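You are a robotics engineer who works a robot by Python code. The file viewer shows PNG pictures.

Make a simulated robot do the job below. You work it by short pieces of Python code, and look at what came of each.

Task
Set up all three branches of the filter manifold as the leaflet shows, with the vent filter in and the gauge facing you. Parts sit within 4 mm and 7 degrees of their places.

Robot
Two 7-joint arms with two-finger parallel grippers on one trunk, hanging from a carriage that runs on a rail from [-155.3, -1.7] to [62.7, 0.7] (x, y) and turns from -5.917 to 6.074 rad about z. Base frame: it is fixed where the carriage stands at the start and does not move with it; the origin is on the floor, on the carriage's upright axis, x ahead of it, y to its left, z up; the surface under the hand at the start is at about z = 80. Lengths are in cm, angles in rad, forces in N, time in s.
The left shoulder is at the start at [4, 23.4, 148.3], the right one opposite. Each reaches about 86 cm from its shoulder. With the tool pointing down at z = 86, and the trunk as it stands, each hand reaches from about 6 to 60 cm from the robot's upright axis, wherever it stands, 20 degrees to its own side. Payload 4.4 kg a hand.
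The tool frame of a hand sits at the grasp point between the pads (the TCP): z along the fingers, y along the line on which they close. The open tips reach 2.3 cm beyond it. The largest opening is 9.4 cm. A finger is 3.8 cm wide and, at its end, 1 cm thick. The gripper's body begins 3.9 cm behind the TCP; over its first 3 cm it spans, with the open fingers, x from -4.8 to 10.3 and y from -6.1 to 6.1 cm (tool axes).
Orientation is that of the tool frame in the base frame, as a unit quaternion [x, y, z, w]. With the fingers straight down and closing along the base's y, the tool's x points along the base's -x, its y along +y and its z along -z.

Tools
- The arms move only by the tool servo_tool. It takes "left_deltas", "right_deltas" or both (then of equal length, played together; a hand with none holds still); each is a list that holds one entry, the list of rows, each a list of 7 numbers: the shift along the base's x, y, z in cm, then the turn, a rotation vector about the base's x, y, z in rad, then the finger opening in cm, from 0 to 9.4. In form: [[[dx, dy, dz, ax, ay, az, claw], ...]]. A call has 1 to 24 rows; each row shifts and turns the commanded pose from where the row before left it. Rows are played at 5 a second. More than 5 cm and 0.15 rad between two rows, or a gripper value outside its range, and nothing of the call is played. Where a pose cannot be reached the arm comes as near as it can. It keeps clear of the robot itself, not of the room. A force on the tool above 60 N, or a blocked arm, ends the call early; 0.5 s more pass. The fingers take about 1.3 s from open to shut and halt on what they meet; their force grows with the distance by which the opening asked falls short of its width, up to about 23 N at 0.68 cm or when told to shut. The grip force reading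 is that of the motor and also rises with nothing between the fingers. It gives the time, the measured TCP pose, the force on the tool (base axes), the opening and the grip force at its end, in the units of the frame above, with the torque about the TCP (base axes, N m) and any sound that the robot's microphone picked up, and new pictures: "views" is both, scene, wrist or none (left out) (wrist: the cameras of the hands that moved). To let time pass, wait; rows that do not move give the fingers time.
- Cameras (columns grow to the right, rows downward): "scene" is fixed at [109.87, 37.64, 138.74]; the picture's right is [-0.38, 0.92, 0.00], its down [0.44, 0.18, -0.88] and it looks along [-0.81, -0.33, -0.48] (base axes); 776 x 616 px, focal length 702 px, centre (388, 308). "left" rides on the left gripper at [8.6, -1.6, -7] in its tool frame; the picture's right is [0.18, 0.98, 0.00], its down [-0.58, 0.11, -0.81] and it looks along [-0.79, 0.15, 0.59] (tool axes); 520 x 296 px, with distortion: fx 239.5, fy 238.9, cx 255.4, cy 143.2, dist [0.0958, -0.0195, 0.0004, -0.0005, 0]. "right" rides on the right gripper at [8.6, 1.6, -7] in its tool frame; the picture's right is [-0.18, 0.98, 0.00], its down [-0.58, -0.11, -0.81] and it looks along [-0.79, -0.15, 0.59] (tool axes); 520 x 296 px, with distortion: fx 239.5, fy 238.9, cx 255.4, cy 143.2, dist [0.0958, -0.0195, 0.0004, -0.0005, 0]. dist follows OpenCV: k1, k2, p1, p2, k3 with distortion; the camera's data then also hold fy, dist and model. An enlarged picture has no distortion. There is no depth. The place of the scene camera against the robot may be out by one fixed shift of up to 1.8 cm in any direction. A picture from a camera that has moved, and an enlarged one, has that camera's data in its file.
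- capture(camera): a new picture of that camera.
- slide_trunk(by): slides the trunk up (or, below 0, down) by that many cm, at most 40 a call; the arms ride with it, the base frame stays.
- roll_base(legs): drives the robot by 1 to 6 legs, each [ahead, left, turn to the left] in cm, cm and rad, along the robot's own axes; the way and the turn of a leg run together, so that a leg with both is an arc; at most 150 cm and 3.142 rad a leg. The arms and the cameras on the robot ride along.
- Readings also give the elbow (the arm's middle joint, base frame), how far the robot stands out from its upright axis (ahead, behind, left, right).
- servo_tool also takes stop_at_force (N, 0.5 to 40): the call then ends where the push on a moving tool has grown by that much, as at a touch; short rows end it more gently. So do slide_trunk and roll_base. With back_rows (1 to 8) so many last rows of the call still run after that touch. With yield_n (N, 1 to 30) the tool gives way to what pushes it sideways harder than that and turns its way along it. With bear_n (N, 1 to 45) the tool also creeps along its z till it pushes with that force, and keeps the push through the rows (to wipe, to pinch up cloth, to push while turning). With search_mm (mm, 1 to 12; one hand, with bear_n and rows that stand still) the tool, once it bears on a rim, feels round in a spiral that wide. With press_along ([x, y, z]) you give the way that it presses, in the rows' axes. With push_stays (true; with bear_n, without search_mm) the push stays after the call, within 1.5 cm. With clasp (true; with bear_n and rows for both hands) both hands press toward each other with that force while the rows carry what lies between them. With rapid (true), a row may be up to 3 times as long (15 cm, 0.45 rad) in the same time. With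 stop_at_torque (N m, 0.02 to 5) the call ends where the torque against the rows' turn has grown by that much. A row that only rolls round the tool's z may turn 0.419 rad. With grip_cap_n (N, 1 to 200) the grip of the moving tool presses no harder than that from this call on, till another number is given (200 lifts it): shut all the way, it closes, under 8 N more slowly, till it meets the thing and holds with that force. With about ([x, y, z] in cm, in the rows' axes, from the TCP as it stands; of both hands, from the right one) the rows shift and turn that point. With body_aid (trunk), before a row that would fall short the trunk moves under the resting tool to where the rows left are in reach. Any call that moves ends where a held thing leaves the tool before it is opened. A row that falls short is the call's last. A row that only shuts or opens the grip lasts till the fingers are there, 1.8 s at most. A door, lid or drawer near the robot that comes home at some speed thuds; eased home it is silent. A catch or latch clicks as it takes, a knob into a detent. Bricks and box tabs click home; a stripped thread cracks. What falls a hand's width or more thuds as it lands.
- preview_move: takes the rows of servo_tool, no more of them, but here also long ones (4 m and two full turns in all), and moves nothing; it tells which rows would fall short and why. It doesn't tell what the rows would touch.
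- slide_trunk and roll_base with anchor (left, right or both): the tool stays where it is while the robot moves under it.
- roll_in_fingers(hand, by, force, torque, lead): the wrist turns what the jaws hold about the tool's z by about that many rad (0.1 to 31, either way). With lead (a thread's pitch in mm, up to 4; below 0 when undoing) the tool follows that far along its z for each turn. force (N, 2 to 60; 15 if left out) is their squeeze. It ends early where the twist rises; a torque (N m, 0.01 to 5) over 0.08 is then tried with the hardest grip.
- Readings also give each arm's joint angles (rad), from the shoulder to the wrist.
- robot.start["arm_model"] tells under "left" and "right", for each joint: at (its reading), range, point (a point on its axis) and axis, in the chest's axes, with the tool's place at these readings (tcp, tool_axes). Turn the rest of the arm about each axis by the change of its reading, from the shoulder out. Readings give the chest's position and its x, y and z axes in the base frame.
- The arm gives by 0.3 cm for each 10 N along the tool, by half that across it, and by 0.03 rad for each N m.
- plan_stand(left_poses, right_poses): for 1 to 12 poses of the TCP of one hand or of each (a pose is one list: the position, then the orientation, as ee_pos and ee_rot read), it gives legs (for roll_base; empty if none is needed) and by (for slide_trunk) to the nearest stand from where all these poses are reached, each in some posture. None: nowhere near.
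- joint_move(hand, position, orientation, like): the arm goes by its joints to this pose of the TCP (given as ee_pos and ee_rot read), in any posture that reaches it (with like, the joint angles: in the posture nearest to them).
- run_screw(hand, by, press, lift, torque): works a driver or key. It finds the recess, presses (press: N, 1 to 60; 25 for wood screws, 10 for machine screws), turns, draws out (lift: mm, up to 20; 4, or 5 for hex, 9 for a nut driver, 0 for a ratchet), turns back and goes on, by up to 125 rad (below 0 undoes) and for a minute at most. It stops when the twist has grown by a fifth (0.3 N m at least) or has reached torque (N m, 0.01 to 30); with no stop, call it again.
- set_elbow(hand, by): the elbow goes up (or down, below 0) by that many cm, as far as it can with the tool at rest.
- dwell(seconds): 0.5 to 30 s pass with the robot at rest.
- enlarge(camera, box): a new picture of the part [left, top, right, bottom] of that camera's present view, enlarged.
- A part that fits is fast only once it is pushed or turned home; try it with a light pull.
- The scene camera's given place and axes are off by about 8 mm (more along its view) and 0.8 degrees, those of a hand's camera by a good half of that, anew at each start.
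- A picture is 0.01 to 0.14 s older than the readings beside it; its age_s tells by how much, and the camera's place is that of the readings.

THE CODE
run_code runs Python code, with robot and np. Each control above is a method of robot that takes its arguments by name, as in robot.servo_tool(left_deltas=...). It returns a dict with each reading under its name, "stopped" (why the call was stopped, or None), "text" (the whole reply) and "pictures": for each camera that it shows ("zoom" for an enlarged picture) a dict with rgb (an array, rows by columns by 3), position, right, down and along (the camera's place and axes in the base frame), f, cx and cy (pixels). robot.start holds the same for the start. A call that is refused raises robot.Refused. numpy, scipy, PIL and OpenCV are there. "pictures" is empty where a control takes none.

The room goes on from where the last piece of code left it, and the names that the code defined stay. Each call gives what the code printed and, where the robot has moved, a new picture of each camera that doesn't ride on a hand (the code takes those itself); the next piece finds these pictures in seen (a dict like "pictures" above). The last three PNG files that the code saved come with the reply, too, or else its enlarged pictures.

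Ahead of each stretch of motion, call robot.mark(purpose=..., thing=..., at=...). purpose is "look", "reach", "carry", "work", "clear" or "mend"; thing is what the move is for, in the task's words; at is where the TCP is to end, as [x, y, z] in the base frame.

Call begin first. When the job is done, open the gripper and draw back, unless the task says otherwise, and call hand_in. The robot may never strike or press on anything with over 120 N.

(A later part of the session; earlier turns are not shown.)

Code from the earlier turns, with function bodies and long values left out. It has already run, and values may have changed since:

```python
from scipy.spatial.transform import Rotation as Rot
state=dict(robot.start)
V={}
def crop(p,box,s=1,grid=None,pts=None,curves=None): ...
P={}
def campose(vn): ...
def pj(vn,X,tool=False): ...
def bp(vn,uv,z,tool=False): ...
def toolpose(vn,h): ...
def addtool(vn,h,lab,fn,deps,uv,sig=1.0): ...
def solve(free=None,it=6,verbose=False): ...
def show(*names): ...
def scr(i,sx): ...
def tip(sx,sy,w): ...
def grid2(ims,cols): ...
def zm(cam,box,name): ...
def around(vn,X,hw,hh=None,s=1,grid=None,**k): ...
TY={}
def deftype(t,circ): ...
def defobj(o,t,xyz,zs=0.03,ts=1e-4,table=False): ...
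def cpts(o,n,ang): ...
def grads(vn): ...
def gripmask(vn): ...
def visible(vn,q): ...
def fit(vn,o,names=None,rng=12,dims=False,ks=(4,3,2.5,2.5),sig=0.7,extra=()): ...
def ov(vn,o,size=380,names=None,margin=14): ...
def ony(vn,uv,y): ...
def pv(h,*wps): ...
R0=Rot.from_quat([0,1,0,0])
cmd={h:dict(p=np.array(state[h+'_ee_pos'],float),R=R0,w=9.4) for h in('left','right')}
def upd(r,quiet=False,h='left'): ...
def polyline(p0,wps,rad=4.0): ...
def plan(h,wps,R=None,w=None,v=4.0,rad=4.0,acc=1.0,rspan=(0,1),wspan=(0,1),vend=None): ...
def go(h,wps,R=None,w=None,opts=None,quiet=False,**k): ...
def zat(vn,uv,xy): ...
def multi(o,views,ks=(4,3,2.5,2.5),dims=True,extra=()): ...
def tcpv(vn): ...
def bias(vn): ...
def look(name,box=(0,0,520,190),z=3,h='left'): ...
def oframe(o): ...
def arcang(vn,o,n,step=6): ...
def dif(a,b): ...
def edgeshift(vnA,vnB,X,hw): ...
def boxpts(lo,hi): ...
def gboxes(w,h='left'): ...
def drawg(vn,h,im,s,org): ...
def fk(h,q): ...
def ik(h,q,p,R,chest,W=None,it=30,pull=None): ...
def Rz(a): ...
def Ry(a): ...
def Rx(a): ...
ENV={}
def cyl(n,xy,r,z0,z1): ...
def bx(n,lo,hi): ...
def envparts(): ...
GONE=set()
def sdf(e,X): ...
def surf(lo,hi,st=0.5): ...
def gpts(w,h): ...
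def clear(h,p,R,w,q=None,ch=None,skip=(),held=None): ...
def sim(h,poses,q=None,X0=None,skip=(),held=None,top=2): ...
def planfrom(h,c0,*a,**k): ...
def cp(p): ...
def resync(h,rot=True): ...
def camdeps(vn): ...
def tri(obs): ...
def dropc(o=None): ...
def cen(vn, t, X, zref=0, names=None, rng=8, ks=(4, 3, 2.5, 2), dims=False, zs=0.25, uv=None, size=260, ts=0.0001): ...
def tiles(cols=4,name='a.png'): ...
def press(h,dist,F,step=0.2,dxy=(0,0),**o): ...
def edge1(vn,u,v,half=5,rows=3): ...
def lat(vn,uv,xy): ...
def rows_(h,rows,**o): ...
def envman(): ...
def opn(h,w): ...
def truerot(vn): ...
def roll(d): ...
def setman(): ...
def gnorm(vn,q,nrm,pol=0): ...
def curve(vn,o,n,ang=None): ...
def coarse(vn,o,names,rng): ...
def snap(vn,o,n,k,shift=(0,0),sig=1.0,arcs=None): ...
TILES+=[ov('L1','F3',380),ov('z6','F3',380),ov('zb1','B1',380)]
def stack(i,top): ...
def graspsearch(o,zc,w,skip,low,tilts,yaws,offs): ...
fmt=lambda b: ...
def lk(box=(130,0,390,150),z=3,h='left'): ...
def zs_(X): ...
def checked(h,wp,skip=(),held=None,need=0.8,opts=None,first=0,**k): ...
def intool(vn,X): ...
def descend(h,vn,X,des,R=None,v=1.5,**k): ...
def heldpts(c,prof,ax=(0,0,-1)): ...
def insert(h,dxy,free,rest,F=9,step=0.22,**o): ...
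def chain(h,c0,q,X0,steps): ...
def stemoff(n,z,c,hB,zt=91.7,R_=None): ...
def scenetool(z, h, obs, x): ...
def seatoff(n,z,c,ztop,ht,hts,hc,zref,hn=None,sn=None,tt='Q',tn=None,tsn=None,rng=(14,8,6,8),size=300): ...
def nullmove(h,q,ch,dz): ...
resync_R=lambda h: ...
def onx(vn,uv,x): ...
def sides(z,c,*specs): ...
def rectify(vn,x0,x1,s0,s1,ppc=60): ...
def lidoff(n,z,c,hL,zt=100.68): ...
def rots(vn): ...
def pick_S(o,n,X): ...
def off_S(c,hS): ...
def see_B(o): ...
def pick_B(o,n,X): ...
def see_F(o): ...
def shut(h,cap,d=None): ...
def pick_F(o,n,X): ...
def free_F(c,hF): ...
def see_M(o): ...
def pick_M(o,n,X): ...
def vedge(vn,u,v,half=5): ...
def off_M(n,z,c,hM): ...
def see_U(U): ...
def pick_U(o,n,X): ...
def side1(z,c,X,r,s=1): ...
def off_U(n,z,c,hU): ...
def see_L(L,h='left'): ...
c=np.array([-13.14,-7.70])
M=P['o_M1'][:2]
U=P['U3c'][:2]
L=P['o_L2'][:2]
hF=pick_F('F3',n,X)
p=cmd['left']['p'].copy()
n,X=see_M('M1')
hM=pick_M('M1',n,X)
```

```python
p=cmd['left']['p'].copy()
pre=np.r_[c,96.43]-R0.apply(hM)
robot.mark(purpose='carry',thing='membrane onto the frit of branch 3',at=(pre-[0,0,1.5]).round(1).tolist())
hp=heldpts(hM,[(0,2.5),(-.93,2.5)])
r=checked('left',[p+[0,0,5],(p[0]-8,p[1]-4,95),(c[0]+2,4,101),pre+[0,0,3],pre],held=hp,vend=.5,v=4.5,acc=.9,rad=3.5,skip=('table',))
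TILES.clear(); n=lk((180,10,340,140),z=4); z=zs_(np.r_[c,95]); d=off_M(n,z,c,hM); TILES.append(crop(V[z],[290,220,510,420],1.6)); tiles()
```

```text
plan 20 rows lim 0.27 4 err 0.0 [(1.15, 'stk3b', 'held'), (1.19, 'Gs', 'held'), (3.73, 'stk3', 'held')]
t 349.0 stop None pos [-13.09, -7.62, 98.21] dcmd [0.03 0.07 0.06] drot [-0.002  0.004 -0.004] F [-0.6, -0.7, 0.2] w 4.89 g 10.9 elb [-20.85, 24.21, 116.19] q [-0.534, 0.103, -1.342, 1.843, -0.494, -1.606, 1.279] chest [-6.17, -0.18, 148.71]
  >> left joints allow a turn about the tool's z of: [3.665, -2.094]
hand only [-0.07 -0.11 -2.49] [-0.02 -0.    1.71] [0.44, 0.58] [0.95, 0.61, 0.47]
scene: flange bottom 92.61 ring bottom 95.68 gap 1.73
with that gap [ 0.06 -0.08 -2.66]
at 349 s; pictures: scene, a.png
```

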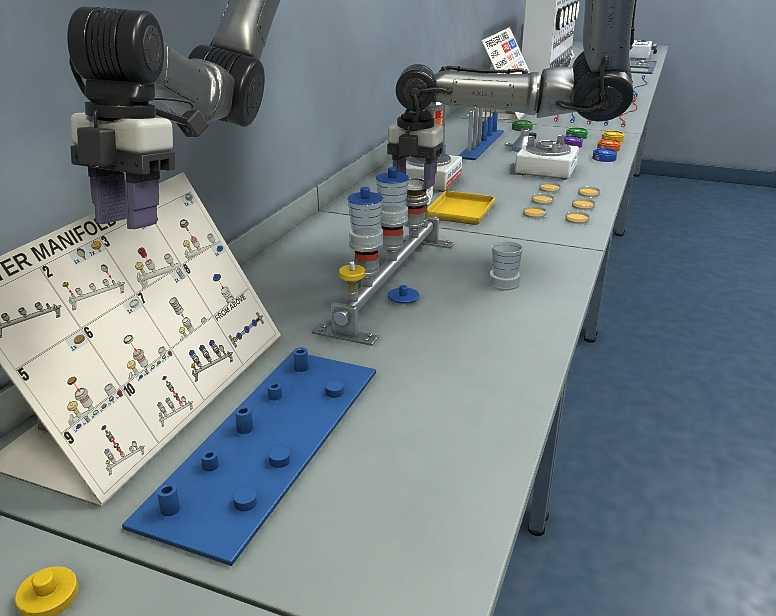

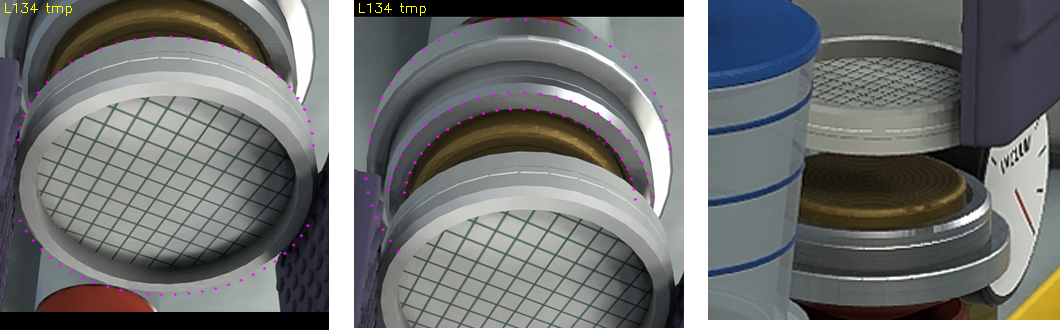

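```python
r=rows_('left',[[0.02,-0.05,-0.3],[0.0,-0.03,-0.4],[0,0,-0.3]])
TILES.clear(); n=lk((180,10,340,140),z=4); z=zs_(np.r_[c,95])
R,t=tcpv(n); u1,Xh,r1=cen(n,'MX',t+R@hM,.93,names=['hbot','htop'],rng=5,zs=.05,size=330)
u2,Xc,r2=cen(n,'Q',Xh-[0,0,1.53],0,rng=14,zs=.12,size=330,ks=(5,4,3,2.5))
print('hand only',(Xc-Xh).round(2),intool(n,Xh).round(2),r1,r2)
dd=campose(z)[1][:2]-c; dd/=np.linalg.norm(dd); ch=c+(Xh-Xc)[:2]
u,v=pj(z,np.r_[c+2.88*dd,94-1.34])[0]; zf=zat(z,(u,vedge(z,u,v,6)),c+2.88*dd)[2]
u,v=pj(z,np.r_[ch+2.5*dd,zf+1.34+(Xh-Xc)[2]-.93])[0]; zr=zat(z,(u,vedge(z,u,v,6)),ch+2.5*dd)[2]
gap=zr-zf-1.34; print('scene: flange bottom',zf,'ring bottom',zr,'gap',round(gap,2))
Xc2=bp(n,u2,Xh[2]-.93-gap); print('with that gap',(Xc2-Xh).round(2))
TILES.append(crop(V[z],[290,220,510,420],1.6)); tiles()
```

```text
t 350.1 stop None pos [-12.89, -7.81, 97.27] dcmd [ 0.21 -0.04  0.12] drot [-0.002  0.004 -0.004] F [-0.4, -2.0, -0.5] w 4.89 g 10.2 elb [-20.15, 24.51, 115.49] q [-0.515, 0.101, -1.344, 1.812, -0.476, -1.585, 1.297] chest [-6.16, -0.18, 148.76]
  >> left joints allow a turn about the tool's z of: [3.665, -2.094]
went down 0.94 T [-0.02, -0.03, 0.03]
hand only [-0.21 -0.01 -1.44] [-0.02 -0.    1.72] [0.45, 0.19] [0.99, 0.66, 0.74]
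scene: flange bottom 92.61 ring bottom 94.64 gap 0.69
with that gap [-0.05  0.02 -1.62]
at 350 s; pictures: scene, a.png
```

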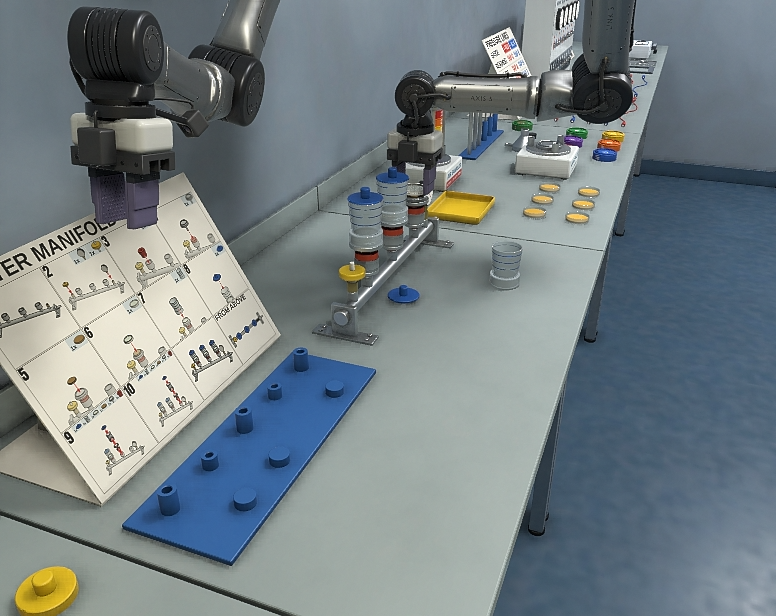

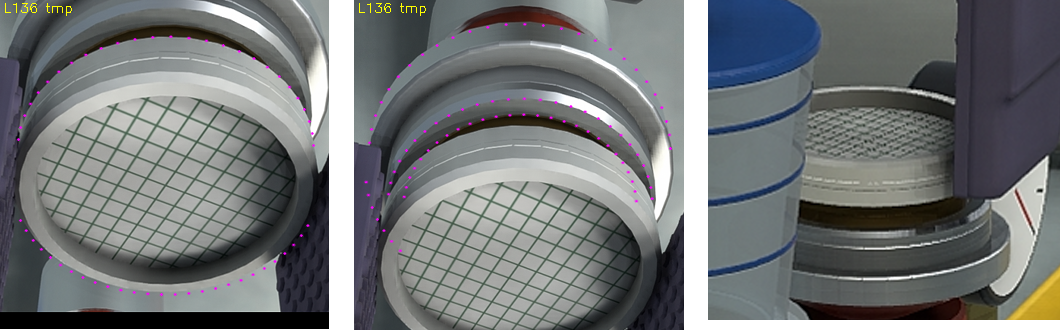

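```python
r=rows_('left',[[-0.08,0.01,-0.06],[-0.03,0,-0.08]]+[[0,0,-0.1]]*10,stop_at_force=5)
TILES.clear(); n=lk((180,10,340,140),z=4); z=zs_(np.r_[c,95])
R,t=tcpv(n); u1,Xh,r1=cen(n,'MX',t+R@hM,.93,names=['hbot','htop'],rng=5,zs=.05,size=330,ts=.03); print(r1,intool(n,Xh).round(2),(R.T@oframe('tmp')[0][:,2]).round(3))
TILES.append(crop(V[z],[290,250,510,420],2)); tiles()
```

```text
t 352.4 stop stopped in row 9 (left hand): the force on the tool changed by as much as was asked; the commanded pose now lies on the row's line, as far along as the tool got pos [-13.05, -7.78, 96.6] dcmd [ 0.16 -0.02  0.59] drot [-0.002  0.004 -0.004] F [-0.5, -1.1, 0.7] w 4.89 g 11.5 elb [-20.28, 24.0, 115.23] q [-0.513, 0.099, -1.339, 1.792, -0.475, -1.567, 1.3] chest [-6.16, -0.19, 148.76]
  >> left joints allow a turn about the tool's z of: [3.665, -2.094]
  >> stopped in row 9 (left hand): the force on the tool changed by as much as was asked; the commanded pose now lies on the row's line, as far along as the tool got
went down 0.67 T [0.0, -0.04, 0.01]
[0.42, 0.5] [-0.    0.02  1.72] [-0.016 -0.003 -1.   ]
at 352 s; pictures: scene, a.png
```

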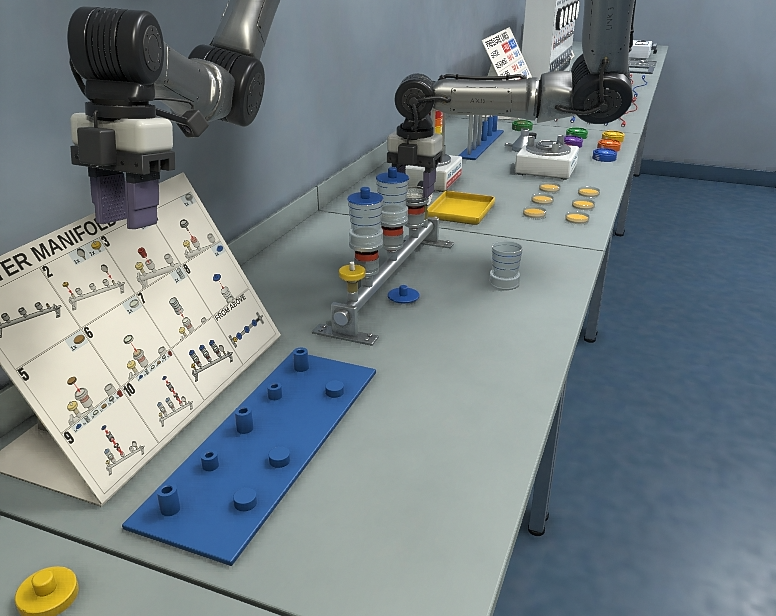

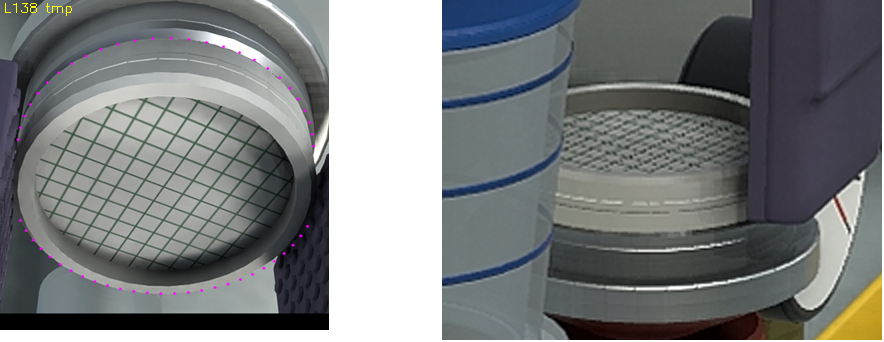

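```python
p=cmd['left']['p'].copy()
robot.mark(purpose='clear',thing='membrane of branch 3',at=(p+[0,0,4]).round(1).tolist())
opn('left',6.4); stack(3,94.97)
z=zs_(np.r_[c,95]); TILES.clear(); TILES.append(crop(V[z],[290,250,510,420],2))
robot.mark(purpose='reach',thing='funnel for branch 3',at=[float(round(U[0],1)),float(round(U[1],1)),86.5])
r=checked('left',[p+[0,0,4],(c[0]+1,2,100),(U[0],U[1],97),(U[0],U[1],93.3)],w=8.4,wspan=(.3,1),skip=('stk3','stk3b','c3'),vend=.5,v=4.0,rad=3.0)
n,X=see_U(U); tiles()
```

```text
t 353.1 stop None pos [-13.05, -7.78, 96.6] dcmd [0. 0. 0.] drot [-0.002  0.004 -0.004] F [0.1, -0.1, 0.1] w 6.37 g 0.3 elb [-20.28, 24.0, 115.23] q [-0.513, 0.099, -1.339, 1.792, -0.475, -1.567, 1.3] chest [-6.16, -0.18, 148.76]
  >> left joints allow a turn about the tool's z of: [3.665, -2.094]
plan 13 rows lim 0.32 4 err 0.0 [(2.68, 'Gs', 'tip1'), (3.77, 'U3', 'tip-1'), (4.19, 'stk2b', 'box')]
t 356.0 stop None pos [-9.35, 12.31, 93.23] dcmd [ 0.1   0.03 -0.07] drot [-0.008  0.002 -0.004] F [0.7, -0.3, 0.9] w 8.41 g 0.0 elb [-17.13, 42.27, 120.02] q [-0.508, 0.609, -1.173, 2.068, -0.262, -1.337, 1.286] chest [-6.16, -0.19, 148.75]
  >> left joints allow a turn about the tool's z of: [5.411, -2.793]
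[-9.49 12.23 87.37] [0.55, 0.49] [0.11 0.   5.87] [ 0.06 -0.03 -0.06]
at 356 s; pictures: scene, a.png
```

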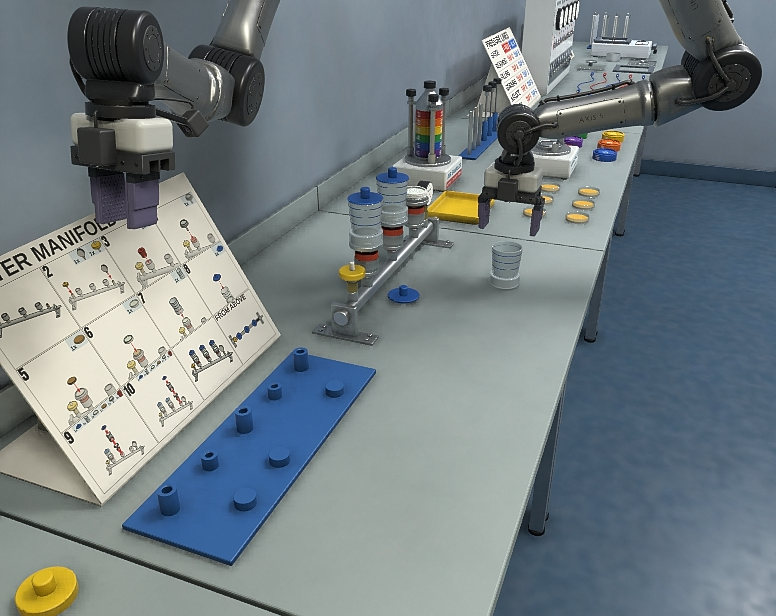

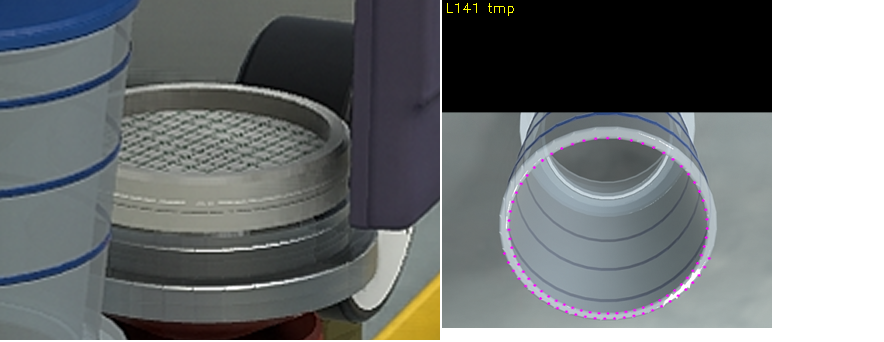

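```python
TILES.clear(); hU=pick_U('U3',n,X)
```

```text
descend by [-0.1  -0.02 -5.97]
t 358.3 stop None pos [-9.6, 12.33, 87.28] dcmd [-0.05  0.07 -0.05] drot [-0.006  0.002 -0.004] F [-0.6, 0.5, 0.1] w 8.41 g 0.1 elb [-16.25, 40.56, 118.2] q [-0.468, 0.557, -1.169, 1.861, -0.248, -1.19, 1.306] chest [-6.16, -0.19, 148.67]
  >> left joints allow a turn about the tool's z of: [5.411, -2.793]
t 359.8 stop None pos [-9.62, 12.31, 87.27] dcmd [-0.07  0.05 -0.06] drot [-0.006  0.002 -0.004] F [0.5, 0.1, -0.7] w 5.69 g 12.6 elb [-16.48, 40.82, 118.22] q [-0.468, 0.555, -1.168, 1.859, -0.25, -1.19, 1.306] chest [-6.16, -0.18, 148.67]
  >> left joints allow a turn about the tool's z of: [5.411, -2.793]
[0.56, 0.67, 0.86, 0.72] [ 0.02  0.01 -0.24] [ 0.011  0.006 -1.   ]
at 360 s; pictures: scene, 812_zoom.png, 813_zoom.png, 814_zoom.png
```

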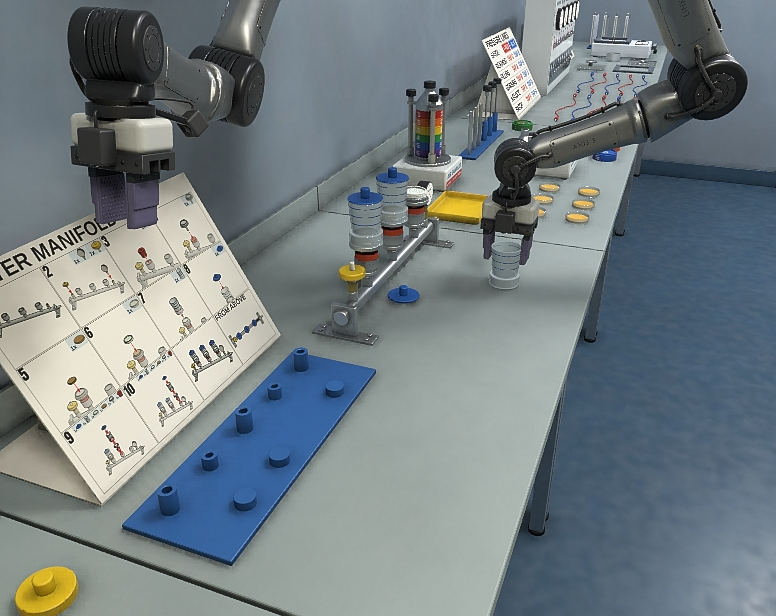

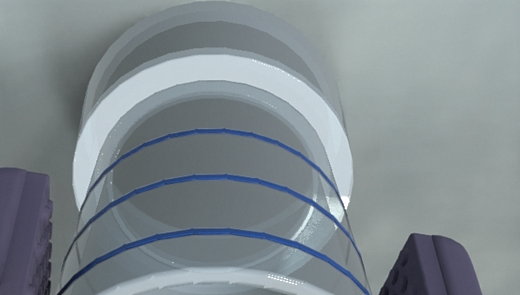

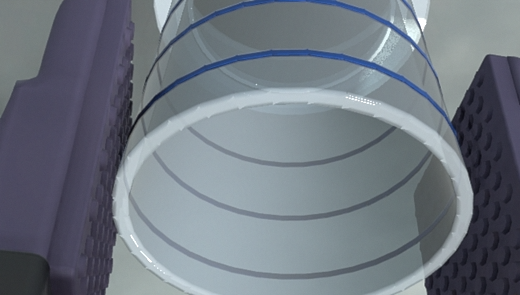

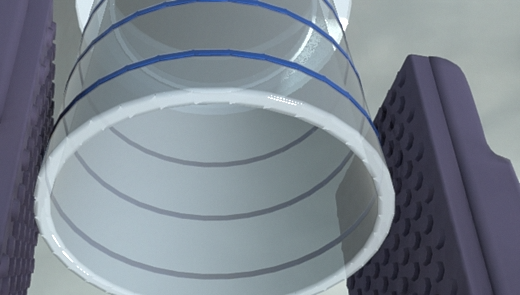

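```python
p=cmd['left']['p'].copy()
pre=np.r_[c,103.37]-R0.apply(hU)
robot.mark(purpose='carry',thing='funnel onto the base of branch 3',at=(pre-[0,0,2.6]).round(1).tolist())
hp=heldpts(hU,[(0,2.9),(-3,2.7),(-5.4,2.9),(-7.41,2.9)])
r=checked('left',[p+[0,0,6],(p[0]-1.5,4,102.5),pre+[0,3,2.5],pre+[0,0,2],pre],held=hp,vend=.5,v=4.0,acc=.9,rad=2.5,skip=('table',))
TILES.clear(); n=lk((160,0,420,160)); z=zs_(np.r_[c,96]); off_U(n,z,c,hU); TILES.append(crop(V[z],[290,200,510,420],2)); tiles()
```

```text
plan 14 rows lim 0.21 6 err 0.0 [(0.99, 'stk3b', 'held'), (1.23, 'Gs', 'held'), (4.26, 'stk3', 'held')]
t 363.1 stop None pos [-13.27, -7.7, 103.01] dcmd [-0.15  0.01 -0.12] drot [-0.002  0.    -0.004] F [1.0, 0.8, -0.2] w 5.7 g 12.6 elb [-21.91, 23.44, 116.66] q [-0.564, 0.094, -1.386, 1.969, -0.545, -1.733, 1.248] chest [-6.17, -0.18, 148.75]
  >> left joints allow a turn about the tool's z of: [3.491, -2.269]
funnel top [-13.17  -7.51 103.31] bottom [-13.18  -7.45  95.9 ] [0.7, 0.82, 0.75, 0.9]
scene: flange bottom 92.62 skirt top 97.93
ring [-13.02  -7.65  94.8 ] [0.47, 0.96, 1.03] offset [ 0.16 -0.2  -1.1 ]
scene lateral: skirt 0.015 ring 0.147 base ring -0.199 flange -0.001
at 363 s; pictures: scene, a.png
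```

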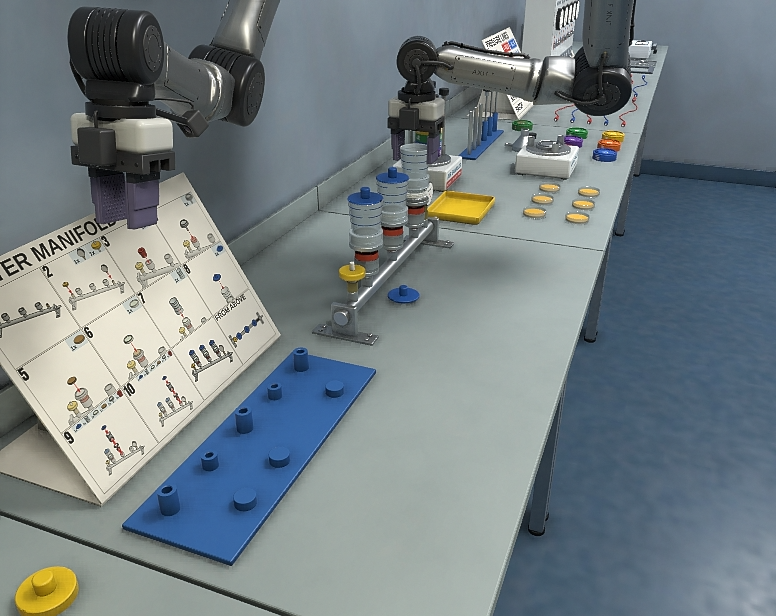

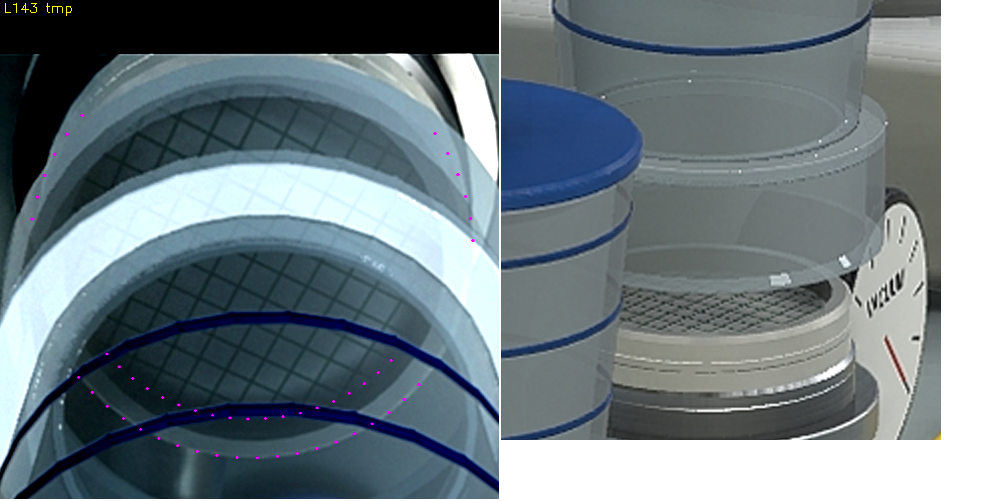

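```python
print(TY['MT'],P['c_MT_far'],P['c_MT_in'],P['c_MT_top'],P['c_MT_mem'])
R,t=tcpv(n); TILES.clear(); u1,Xh,r=cen(n,'U',t+R@hU,7.41,rng=5,zs=.05,size=400,ts=.03); Xb=oframe('tmp')[1].copy()
u2,Xc,r=cen(n,'MT',[-13.05,-7.6,94.8],0,names=['far'],zs=.01,rng=8,size=500); print(Xc.round(2),r,'offset',(Xc-Xb).round(2))
im=TILES.pop().astype(np.float32); TILES.append(((im-90)*2.2).clip(0,255).astype(np.uint8))
for lab,(ux,vy),zz,rr in [('skirt top',(886,135),97.8,2.85),('skirt bot',(884,240),96.0,2.85),('ring',(849,325),94.5,2.49),('base ring',(855,385),93.6,2.5),('flange',(879,425),92.95,2.87)]:
    u=290+(ux-501)/2; v=200+vy/2; e=edge1(z,u,v,3); print(lab,round(u,1),round(e,1),round(lat(z,(u,v),np.r_[c,zz])-rr,3),round(lat(z,(e,v),np.r_[c,zz])-rr,3))
tiles()
```

```text
{'far': [(122, 238)], 'mem': [(125, 235)], 'top': [(45, 80), (280, 315)]} [-0.02  2.45] [0.   2.13] [-0.07  2.5 ] [-0.39  2.14]
[-13.01  -7.63  94.8 ] [0.22] offset [ 0.17 -0.18 -1.1 ]
skirt top 482.5 481.7 0.009 -0.018
skirt bot 481.5 480.8 0.024 0.001
ring 464.0 463.2 -0.148 -0.173
base ring 467.0 464.9 -0.034 -0.102
flange 479.0 478.0 0.006 -0.026
at 363 s; pictures: a.png
```

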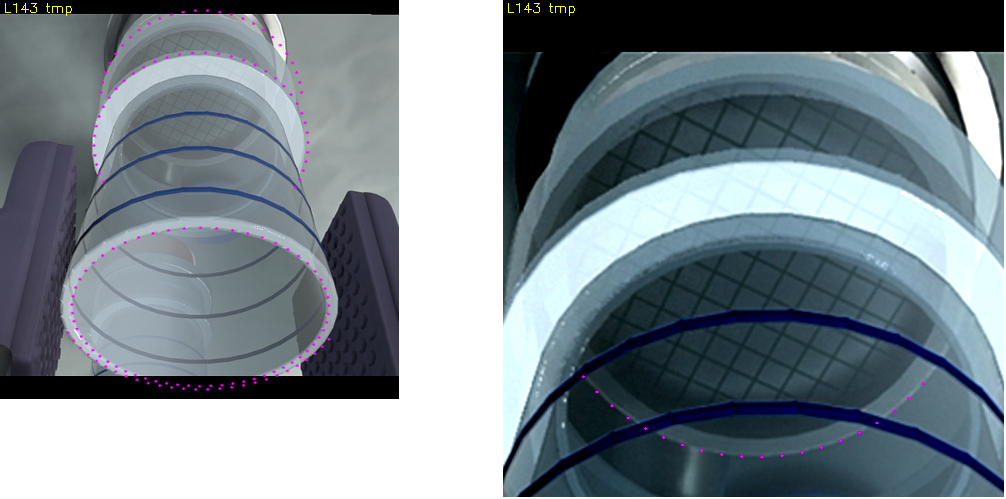

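```python
robot.mark(purpose='work',thing='press funnel onto the base of branch 3',at=(pre-[0,0,2.6]).round(1).tolist())
rows=[[0.07,-0.08,-0.35],[0.04,-0.05,-0.35]]+[[0,0,-0.15]]*5+[[-0.012,0.018,-0.15]]*4+[[0,0,-0.15]]*9
r=rows_('left',rows,stop_at_force=7)
TILES.clear(); n=lk((160,0,360,160)); z=zs_(np.r_[c,96])
R,t=tcpv(n); u1,Xh,rr=cen(n,'U',t+R@hU,7.41,rng=8,zs=.1,size=400,ts=.03); print(Xh.round(2),rr,intool(n,Xh).round(2),oframe('tmp')[0][:,2].round(3))
TILES.append(crop(V[z],[290,200,510,420],2)); tiles()
```

```text
t 367.2 stop stopped in row 18 (left hand): the force on the tool changed by as much as was asked; the commanded pose now lies on the row's line, as far along as the tool got pos [-13.12, -7.76, 100.45] dcmd [-0.06  0.    0.72] drot [-0.004  0.002 -0.004] F [-1.4, 0.3, -0.1] w 5.7 g 12.6 elb [-21.44, 23.96, 116.36] q [-0.552, 0.098, -1.356, 1.904, -0.518, -1.662, 1.26] chest [-6.18, -0.19, 148.74]
  >> left joints allow a turn about the tool's z of: [3.665, -2.094]
  >> heard: snap
  >> stopped in row 18 (left hand): the force on the tool changed by as much as was asked; the commanded pose now lies on the row's line, as far along as the tool got
went down 2.56 T [-0.08, 0.09, -0.04]
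[-13.18  -7.76 100.75] [0.41, 0.67, 0.68, 0.45] [-0.02  0.03 -0.24] [-0.004  0.004  1.   ]
at 367 s; pictures: scene, a.png
```

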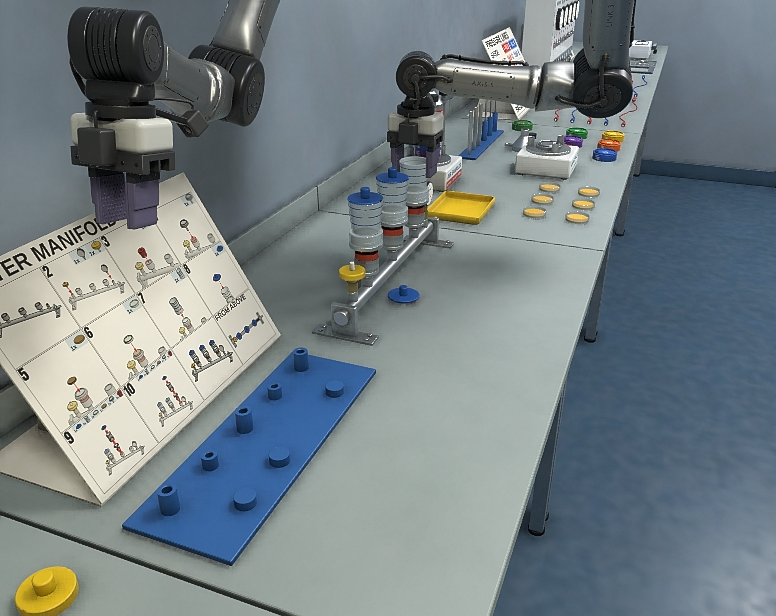

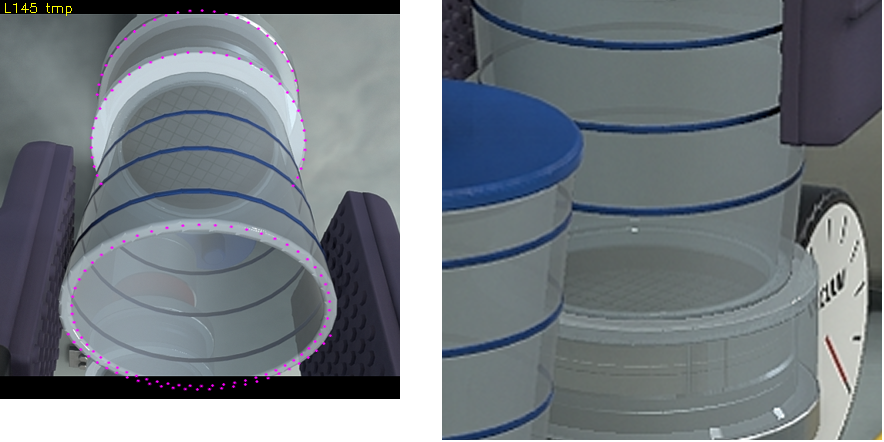

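```python
print({k:ENV[k] for k in ['pipe','L2','L2k','c1','c2','stk1b','stk2b','stk1','stk2','stk1k','c1n']}); print(P['o_L2'],TY['L'],[P['c_L_'+k] for k in ('top','bot','kb','kt')])
for th in (12,16,20,24):
  for kx in (0.0,0.5,1.0):
    R2=Rot.from_euler('z',-90,degrees=True)*Rot.from_euler('y',-th,degrees=True)*R0
    s,cs=np.sin(np.radians(th)),np.cos(np.radians(th))
    # lowest finger corner at z=81.0
    kz=2.3-((81.7-81.0)-(1.9-kx)*s)/cs
    g=np.r_[L,81.7]-R2.apply([kx,0,kz]); ax=R2.apply([0,0,1])
    o=min(clear('left',g-ax*t,R2,3.0,skip=('L2','L2k','table'))[0] for t in (0,1,2,4,6))
    print(th,kx,'kz',round(kz,2),'contact len',round(0.65+(2.3-kz)/cs,2),g.round(2),o,[x for x in clear('left',g,R2,3.0,skip=('L2','L2k'))[:4]])
```

```text
{'pipe': ('s', array([22.23155306, -7.37569319, 84.2       ]), array([-28.12053197,  -7.84038992,  84.2       ]), 1.2), 'L2': ('c', array([ 3.85, -3.33]), 2.95, 80, np.float64(80.74904441188484)), 'L2k': ('c', array([ 3.85, -3.33]), 0.8, 80, 82.35), 'c1': ('c', array([10.842, -7.481]), 2.1, 87.2, 90.52), 'c2': ('c', array([-1.146, -7.591]), 2.1, 87.2, 90.52), 'stk1b': ('c', array([10.842, -7.481]), 2.95, 91.8, 101.1), 'stk2b': ('c', array([-1.146, -7.591]), 2.95, 91.8, 101.1), 'stk1': ('c', array([10.842, -7.481]), 2.0, 90.5, 91.8), 'stk2': ('c', array([-1.146, -7.591]), 2.0, 90.5, 91.8), 'stk1k': ('c', array([10.842, -7.481]), 0.8, 101, 102.7), 'c1n': ('c', array([10.842, -7.481]), 1.0, 84, 87.3)}
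[ 3.85000000e+00 -3.33000000e+00  7.99990444e+01  5.59473670e-07
 -3.02430105e-07] {'top': [(90, 150), (210, 270)], 'bot': [(-80, 80)], 'kb': [(-80, 80)], 'kt': [(100, 260)]} [array([0.67178452, 2.916638  ]), array([0.40274815, 2.86301361]), array([0.708901  , 0.77265062]), array([2.27466201, 0.72807801])]
12 0.0 kz 1.99 contact len 0.97 [ 3.85 -2.92 83.64] (0.67, 'stk2b', 'box') [(0.67, 'stk2b', 'box'), (0.82, 'c2', 'bar'), (1.0, 'table', 'tip-1'), (1.12, 'stk1b', 'white')]
12 0.5 kz 1.88 contact len 1.08 [ 3.85 -3.43 83.64] (0.19, 'stk2b', 'white') [(0.19, 'stk2b', 'white'), (0.31, 'c2', 'bar'), (0.69, 'stk1b', 'white'), (0.85, 'stk2', 'white')]
12 1.0 kz 1.78 contact len 1.19 [ 3.85 -3.94 83.64] (-0.25, 'stk2b', 'white') [(-0.25, 'stk2b', 'white'), (-0.2, 'c2', 'bar'), (0.29, 'stk1b', 'white'), (0.34, 'stk2', 'white')]
16 0.0 kz 2.12 contact len 0.84 [ 3.85 -2.75 83.73] (0.98, 'stk2b', 'box') [(0.98, 'stk2b', 'box'), (1.01, 'table', 'tip-1'), (1.3, 'c2', 'bar'), (1.64, 'pipe', 'tip1')]
16 0.5 kz 1.97 contact len 0.99 [ 3.85 -3.27 83.73] (0.73, 'stk2b', 'box') [(0.74, 'stk2b', 'box'), (0.78, 'c2', 'bar'), (1.01, 'table', 'tip-1'), (1.12, 'pipe', 'fin1')]
16 1.0 kz 1.83 contact len 1.14 [ 3.85 -3.79 83.73] (0.26, 'c2', 'bar') [(0.26, 'c2', 'bar'), (0.37, 'stk2b', 'white'), (0.61, 'pipe', 'fin1'), (0.84, 'stk1b', 'white')]
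20 0.0 kz 2.25 contact len 0.71 [ 3.85 -2.56 83.81] (1.36, 'stk2b', 'box') [(1.01, 'table', 'tip-1'), (1.36, 'stk2b', 'box'), (1.72, 'pipe', 'tip1'), (1.77, 'c2', 'box')]
20 0.5 kz 2.06 contact len 0.9 [ 3.85 -3.09 83.81] (1.05, 'stk2b', 'box') [(1.01, 'table', 'tip-1'), (1.07, 'stk2b', 'box'), (1.22, 'pipe', 'tip1'), (1.27, 'c2', 'bar')]
20 1.0 kz 1.88 contact len 1.09 [ 3.85 -3.63 83.81] (0.72, 'pipe', 'tip1') [(0.72, 'pipe', 'tip1'), (0.74, 'c2', 'bar'), (0.79, 'stk2b', 'box'), (1.01, 'table', 'tip-1')]
24 0.0 kz 2.38 contact len 0.56 [ 3.85 -2.36 83.87] (1.77, 'pipe', 'tip1') [(1.01, 'table', 'tip-1'), (1.77, 'pipe', 'tip1'), (1.78, 'stk2b', 'box'), (2.12, 'c2', 'box')]
24 0.5 kz 2.16 contact len 0.81 [ 3.85 -2.91 83.87] (1.27, 'pipe', 'tip1') [(1.01, 'table', 'tip-1'), (1.27, 'pipe', 'tip1'), (1.43, 'stk2b', 'box'), (1.77, 'c2', 'bar')]
24 1.0 kz 1.93 contact len 1.05 [ 3.85 -3.46 83.87] (0.77, 'pipe', 'tip1') [(0.77, 'pipe', 'tip1'), (1.01, 'table', 'tip-1'), (1.1, 'stk2b', 'box'), (1.23, 'c2', 'bar')]
at 367 s; pictures: none, as the robot has not moved
```

```python
stack(3,100.7)
th=22; R2=Rot.from_euler('z',-90,degrees=True)*Rot.from_euler('y',-th,degrees=True)*R0; ax=R2.apply([0,0,1])
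kL=np.array([0.5,0,2.08]); g=np.r_[L,81.7]-R2.apply(kL); preg=g-ax*5.5
p=cmd['left']['p'].copy()
wpR=[p+[0,0,4.5],(c[0]+3,4,104),(L[0]-1,5,97),g-ax*9.5,preg]; kR=dict(R=R2,w=3.0,wspan=(.25,1),rspan=(.12,.85),v=3.2,acc=.9,vend=.5,rad=3.0)
hL0=R2.inv().apply(np.r_[L,82.3]-g); up=R2.inv().apply([0,0,1]); print(hL0.round(2),up.round(3))
hp=heldpts(hL0,[(0,.8),(-1.6,2.95),(-1.9,2.95),(-2.3,2.6)],up)
preL=np.r_[c,104.08]-R2.apply(hL0)
c0=dict(p=p,R=R0,w=7.4); q=np.array(state['left_joint angles'])
c0,q=chain('left',c0,q,-6.17,[('reach',wpR,dict(kR,skip=('stk3b',))),('down',[g],dict(v=1,skip=('L2','L2k','table')))])
c0['w']=1.5
wpC=[g+[0,0.5,1.2],g-ax*6+[0,1,0],(L[0]-2,4,98),(c[0]+2,3,108),preL+[0,0,2.2],preL]
c0,q=chain('left',c0,q,-6.17,[('carry',wpC,dict(v=4,acc=.8,vend=.5,rad=2.5,held=hp,skip=('L2','L2k','table'))),('ins',[preL-[0,0,1.6]],dict(skip=('stk3b',)))])
print(g.round(2),preL.round(2))
ps=planfrom('left',dict(p=p,R=R0,w=7.4),wpR,**kR); print(sim('left',ps,top=5)[1])
```

```text
[ 0.28 -0.    1.52] [-0.375  0.    -0.927]
   reach 20 [ 0.18  0.43 -1.63  1.81  0.15 -0.98  0.02] 0.0 0.22 4 [(2.11, 'stk2b', 'box'), (2.62, 'c2', 'tip-1')]
   down 7 [ 0.17  0.34 -1.63  1.58  0.15 -0.85  0.01] 0.0 0.73 4 [(1.23, 'stk2b', 'box'), (1.24, 'pipe', 'tip1')]
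   carry 17 [-0.15  0.25 -1.79  2.16 -0.26 -1.56  0.13] 0.0 0.09 4 [(1.08, 'stk3b', 'held'), (1.23, 'stk2b', 'box')]
   ins 3 [-0.14  0.26 -1.78  2.12 -0.25 -1.51  0.14] 0.0 0.36 4 [(6.48, 'Gs', 'tip-1'), (7.26, 'stk2b', 'tip1')]
[ 3.85 -3.01 83.82] [-13.14  -7.38 105.6 ]
{'err': np.float64(0.0), 'lim': (np.float64(0.22), 4), 'jump': np.float64(0.12), 'near': [(0.69, 'stk3b', 'tip1'), (2.11, 'stk2b', 'box'), (2.62, 'c2', 'tip-1'), (2.97, 'stk1b', 'bar'), (3.34, 'stk2', 'fin-1')]}
at 367 s; pictures: none, as the robot has not moved
```

```python
robot.mark(purpose='clear',thing='funnel of branch 3',at=(p+[0,0,4]).round(1).tolist())
opn('left',7.4)
robot.mark(purpose='reach',thing='lid for branch 3',at=g.round(1).tolist())
r=checked('left',wpR,need=0.6,**kR)
TILES.clear(); n=lk((160,0,360,130)); zc=zs_(np.r_[L,83]); print(pj(n,np.r_[L,82.3]),pj(n,np.r_[L,80.7]))
nf=lk((0,0,520,296),z=1)
```

```text
t 367.9 stop None pos [-13.05, -7.66, 100.55] dcmd [0.07 0.1  0.1 ] drot [-0.004  0.002 -0.004] F [0.9, -1.3, 0.5] w 7.41 g 0.0 elb [-21.44, 23.96, 116.36] q [-0.552, 0.098, -1.354, 1.906, -0.517, -1.663, 1.258] chest [-6.16, -0.18, 148.75]
  >> left joints allow a turn about the tool's z of: [3.665, -2.094]
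plan 20 rows lim 0.22 4 err 0.0 [(0.69, 'stk3b', 'tip1'), (2.11, 'stk2b', 'box'), (2.62, 'c2', 'tip-1')]
t 372.2 stop None pos [3.77, -0.85, 88.96] dcmd [-0.08  0.1   0.04] drot [ 0.003 -0.003 -0.001] F [0.4, 0.3, 0.3] w 3.0 g 0.1 elb [3.56, 36.74, 113.54] q [0.175, 0.433, -1.621, 1.798, 0.148, -0.977, 0.01] chest [-6.16, -0.19, 148.69]
  >> left joints allow a turn about the tool's z of: [4.014, -3.316]
[[290.34158991 124.91903202]] [[294.89995378  62.92265128]]
at 372 s; pictures: scene, 835_zoom.png, 836_zoom.png, 837_zoom.png
```

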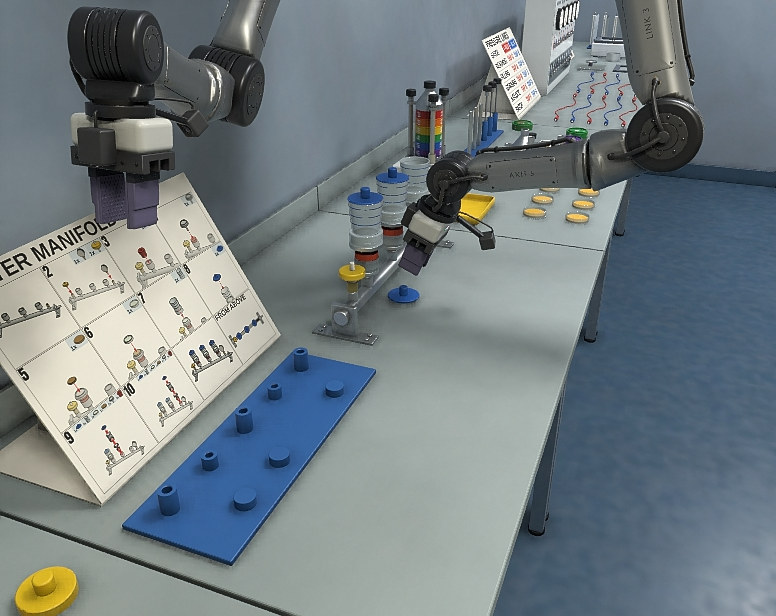

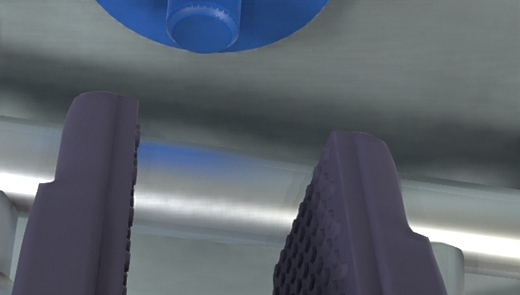

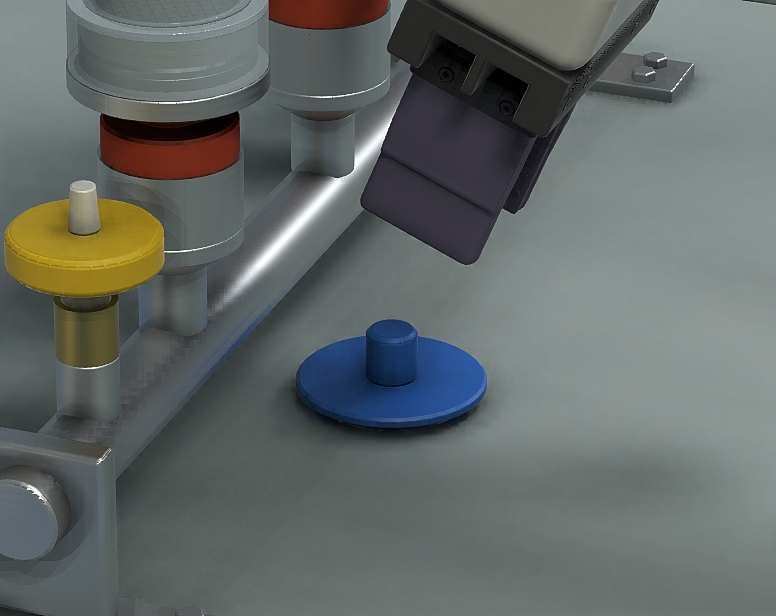

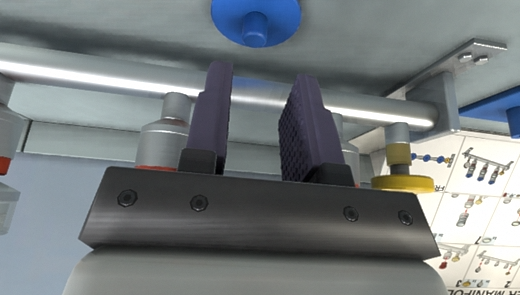

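```python
TILES.clear()
u1,X,r1=cen(n,'L',[*L,82.3],2.3,names=['top','kb','kt'],rng=14,zs=.1,size=380); print(X.round(2),r1,intool(n,X).round(2),bias(n).round(2))
u2,Xs,r2=cen(zc,'L',[*L,82.3],2.3,rng=8,zs=.02,size=330); print(Xs.round(2),r2)
X3,e=tri([(n,u1),(zc,u2)]); print(X3.round(2),e,intool(n,X3).round(2))
print('want',hL0.round(2),'+5.5')
# finger tip corners in the scene view
R,t=tcpv(n); im=V[zc]['rgb'].copy()
import cv2
for sx in(-1.88,1.88):
    for yy in (1.5,2.55):
        for zz in (2.3,0.2):
            u,v=pj(zc,t+R@[sx,yy,zz])[0]; cv2.circle(im,(int(round(u)),int(round(v))),1,(255,255,0),-1)
TILES.append(cv2.resize(im[120:300,340:560],None,fx=2.2,fy=2.2,interpolation=cv2.INTER_CUBIC)); tiles()
```

```text
[ 3.59 -3.42 82.2 ] [0.54, 0.48, 0.57] [ 0.15 -0.27  7.2 ] [-0.02  0.07  0.02]
[ 3.7  -3.36 82.3 ] [0.34, 0.65, 0.3, 0.35]
[ 3.59 -3.4  82.23] [array([-0.1,  0.5]), array([0.3, 0.3])] [ 0.16 -0.28  7.16]
want [ 0.28 -0.    1.52] +5.5
at 372 s; pictures: a.png
```

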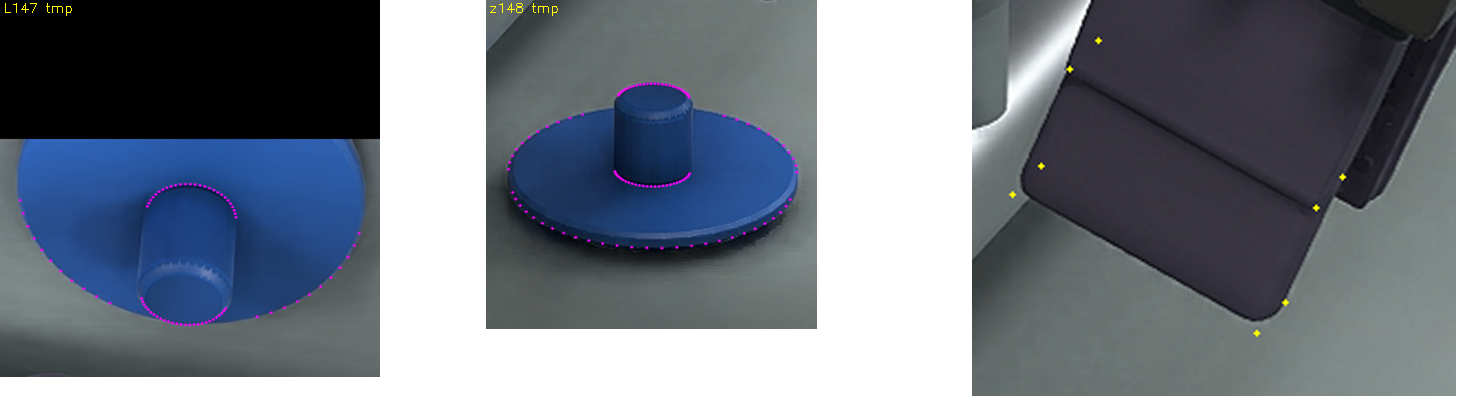

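```python
P['o_L2'][:2]=X3[:2]; L=X3[:2].copy(); envparts()
d=R2.apply(intool(n,X3)-hL0); gt=cmd['left']['p']+d
o=min(clear('left',gt-ax*t,R2,3.0,skip=('L2','L2k','table'))[0] for t in (0,1,2,3)); print(gt.round(2),o); assert o[0]>0.8
r=descend('left',n,X3,hL0,v=0.9,opts=dict(stop_at_force=4))
TILES.clear(); n=lk((170,10,350,150)); zc=zs_(np.r_[L,83]); R,t=tcpv(n)
u1,X,r1=cen(n,'L',t+R@hL0,2.3,rng=10,zs=.1,size=380); e=intool(n,X); print(X.round(2),r1,e.round(2))
TILES.append(crop(V[zc],[280,220,520,440],2)); tiles()
```

```text
[ 3.57 -3.17 83.73] (0.95, 'stk2b', 'box')
descend by [-0.25 -2.2  -5.19]
t 375.0 stop None pos [3.75, -3.18, 83.85] dcmd [ 0.15 -0.02  0.12] drot [ 0.003 -0.003 -0.001] F [-0.1, -0.3, -0.1] w 3.0 g 0.0 elb [2.86, 32.56, 112.43] q [0.152, 0.328, -1.62, 1.564, 0.141, -0.85, -0.005] chest [-6.16, -0.19, 148.69]
  >> left joints allow a turn about the tool's z of: [4.014, -3.142]
[ 3.62 -3.43 82.22] [0.62, 0.94, 0.64] [ 0.42 -0.01  1.52]
at 375 s; pictures: scene, a.png
```

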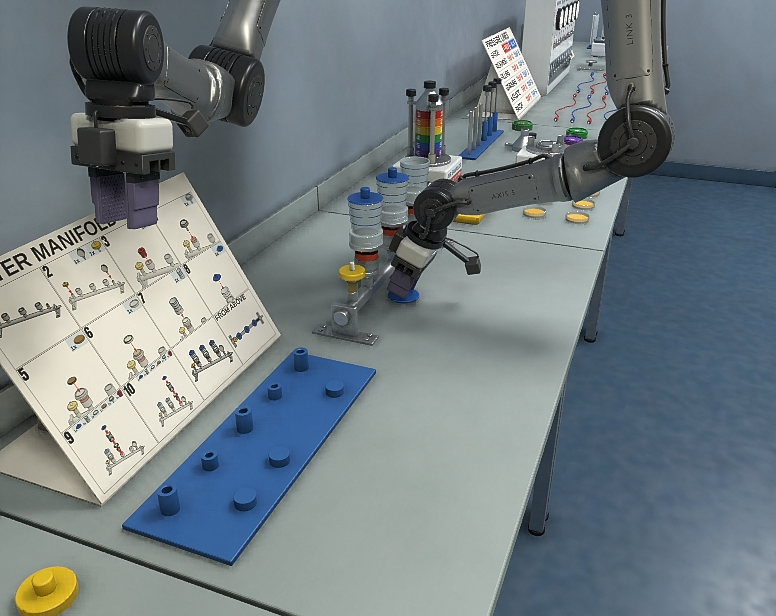

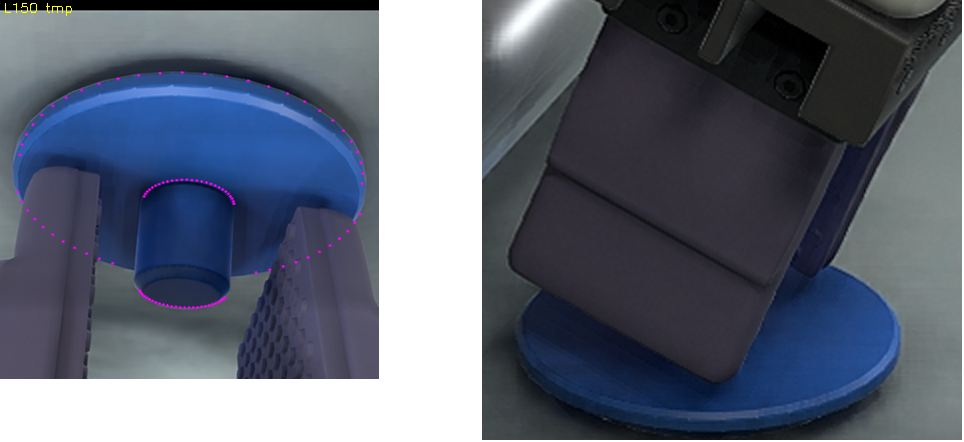

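```python
shut('left',15); GONE.add('L2'); envparts()
TILES.clear(); n=lk((170,10,350,150)); zc=zs_(np.r_[L,83]); R,t=tcpv(n)
u1,X,r1=cen(n,'L',t+R@e,2.3,names=['bot','kb','kt'],rng=8,zs=.1,size=380,ts=.03); hL=intool(n,X); print(X.round(2),r1,hL.round(2),oframe('tmp')[0][:,2].round(3))
TILES.append(crop(V[zc],[280,220,520,440],2)); tiles()
p=cmd['left']['p'].copy(); hp=heldpts(hL,[(0,.8),(-1.6,2.95),(-1.9,2.95),(-2.3,2.6)],up); preL=np.r_[c,104.08]-R2.apply(hL)
wpC=[p+[0,0.5,1.2],p-ax*6+[0,1,0],(L[0]-2,3.5,98),(c[0]+4,1,106.5),preL+[0,0.5,1.8],preL]; kC=dict(v=4,acc=.8,vend=.5,rad=2.0)
ps=planfrom('left',dict(cmd['left'],w=1.5),wpC,**kC); print(len(ps),sim('left',ps,held=hp,skip=('table',),top=6)[1])
```

```text
t 376.8 stop None pos [3.73, -3.18, 83.85] dcmd [ 0.13 -0.02  0.12] drot [ 0.003 -0.003 -0.001] F [-0.4, -0.5, -0.2] w 1.48 g 13.7 elb [2.86, 32.56, 112.43] q [0.152, 0.328, -1.62, 1.564, 0.141, -0.85, -0.005] chest [-6.16, -0.18, 148.69]
  >> left joints allow a turn about the tool's z of: [4.014, -3.142]
[ 3.56 -3.41 82.23] [0.65, 0.82, 0.51] [ 0.42 -0.05  1.5 ] [0.009 0.01  1.   ]
17 {'err': np.float64(0.0), 'lim': (np.float64(0.15), 4), 'jump': np.float64(0.13), 'near': [(0.99, 'stk2b', 'box'), (1.08, 'stk3b', 'held'), (1.17, 'pipe', 'tip1'), (1.45, 'c2', 'box'), (1.61, 'stk2', 'box'), (2.7, 'stk1b', 'bar')]}
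at 377 s; pictures: scene, a.png
```

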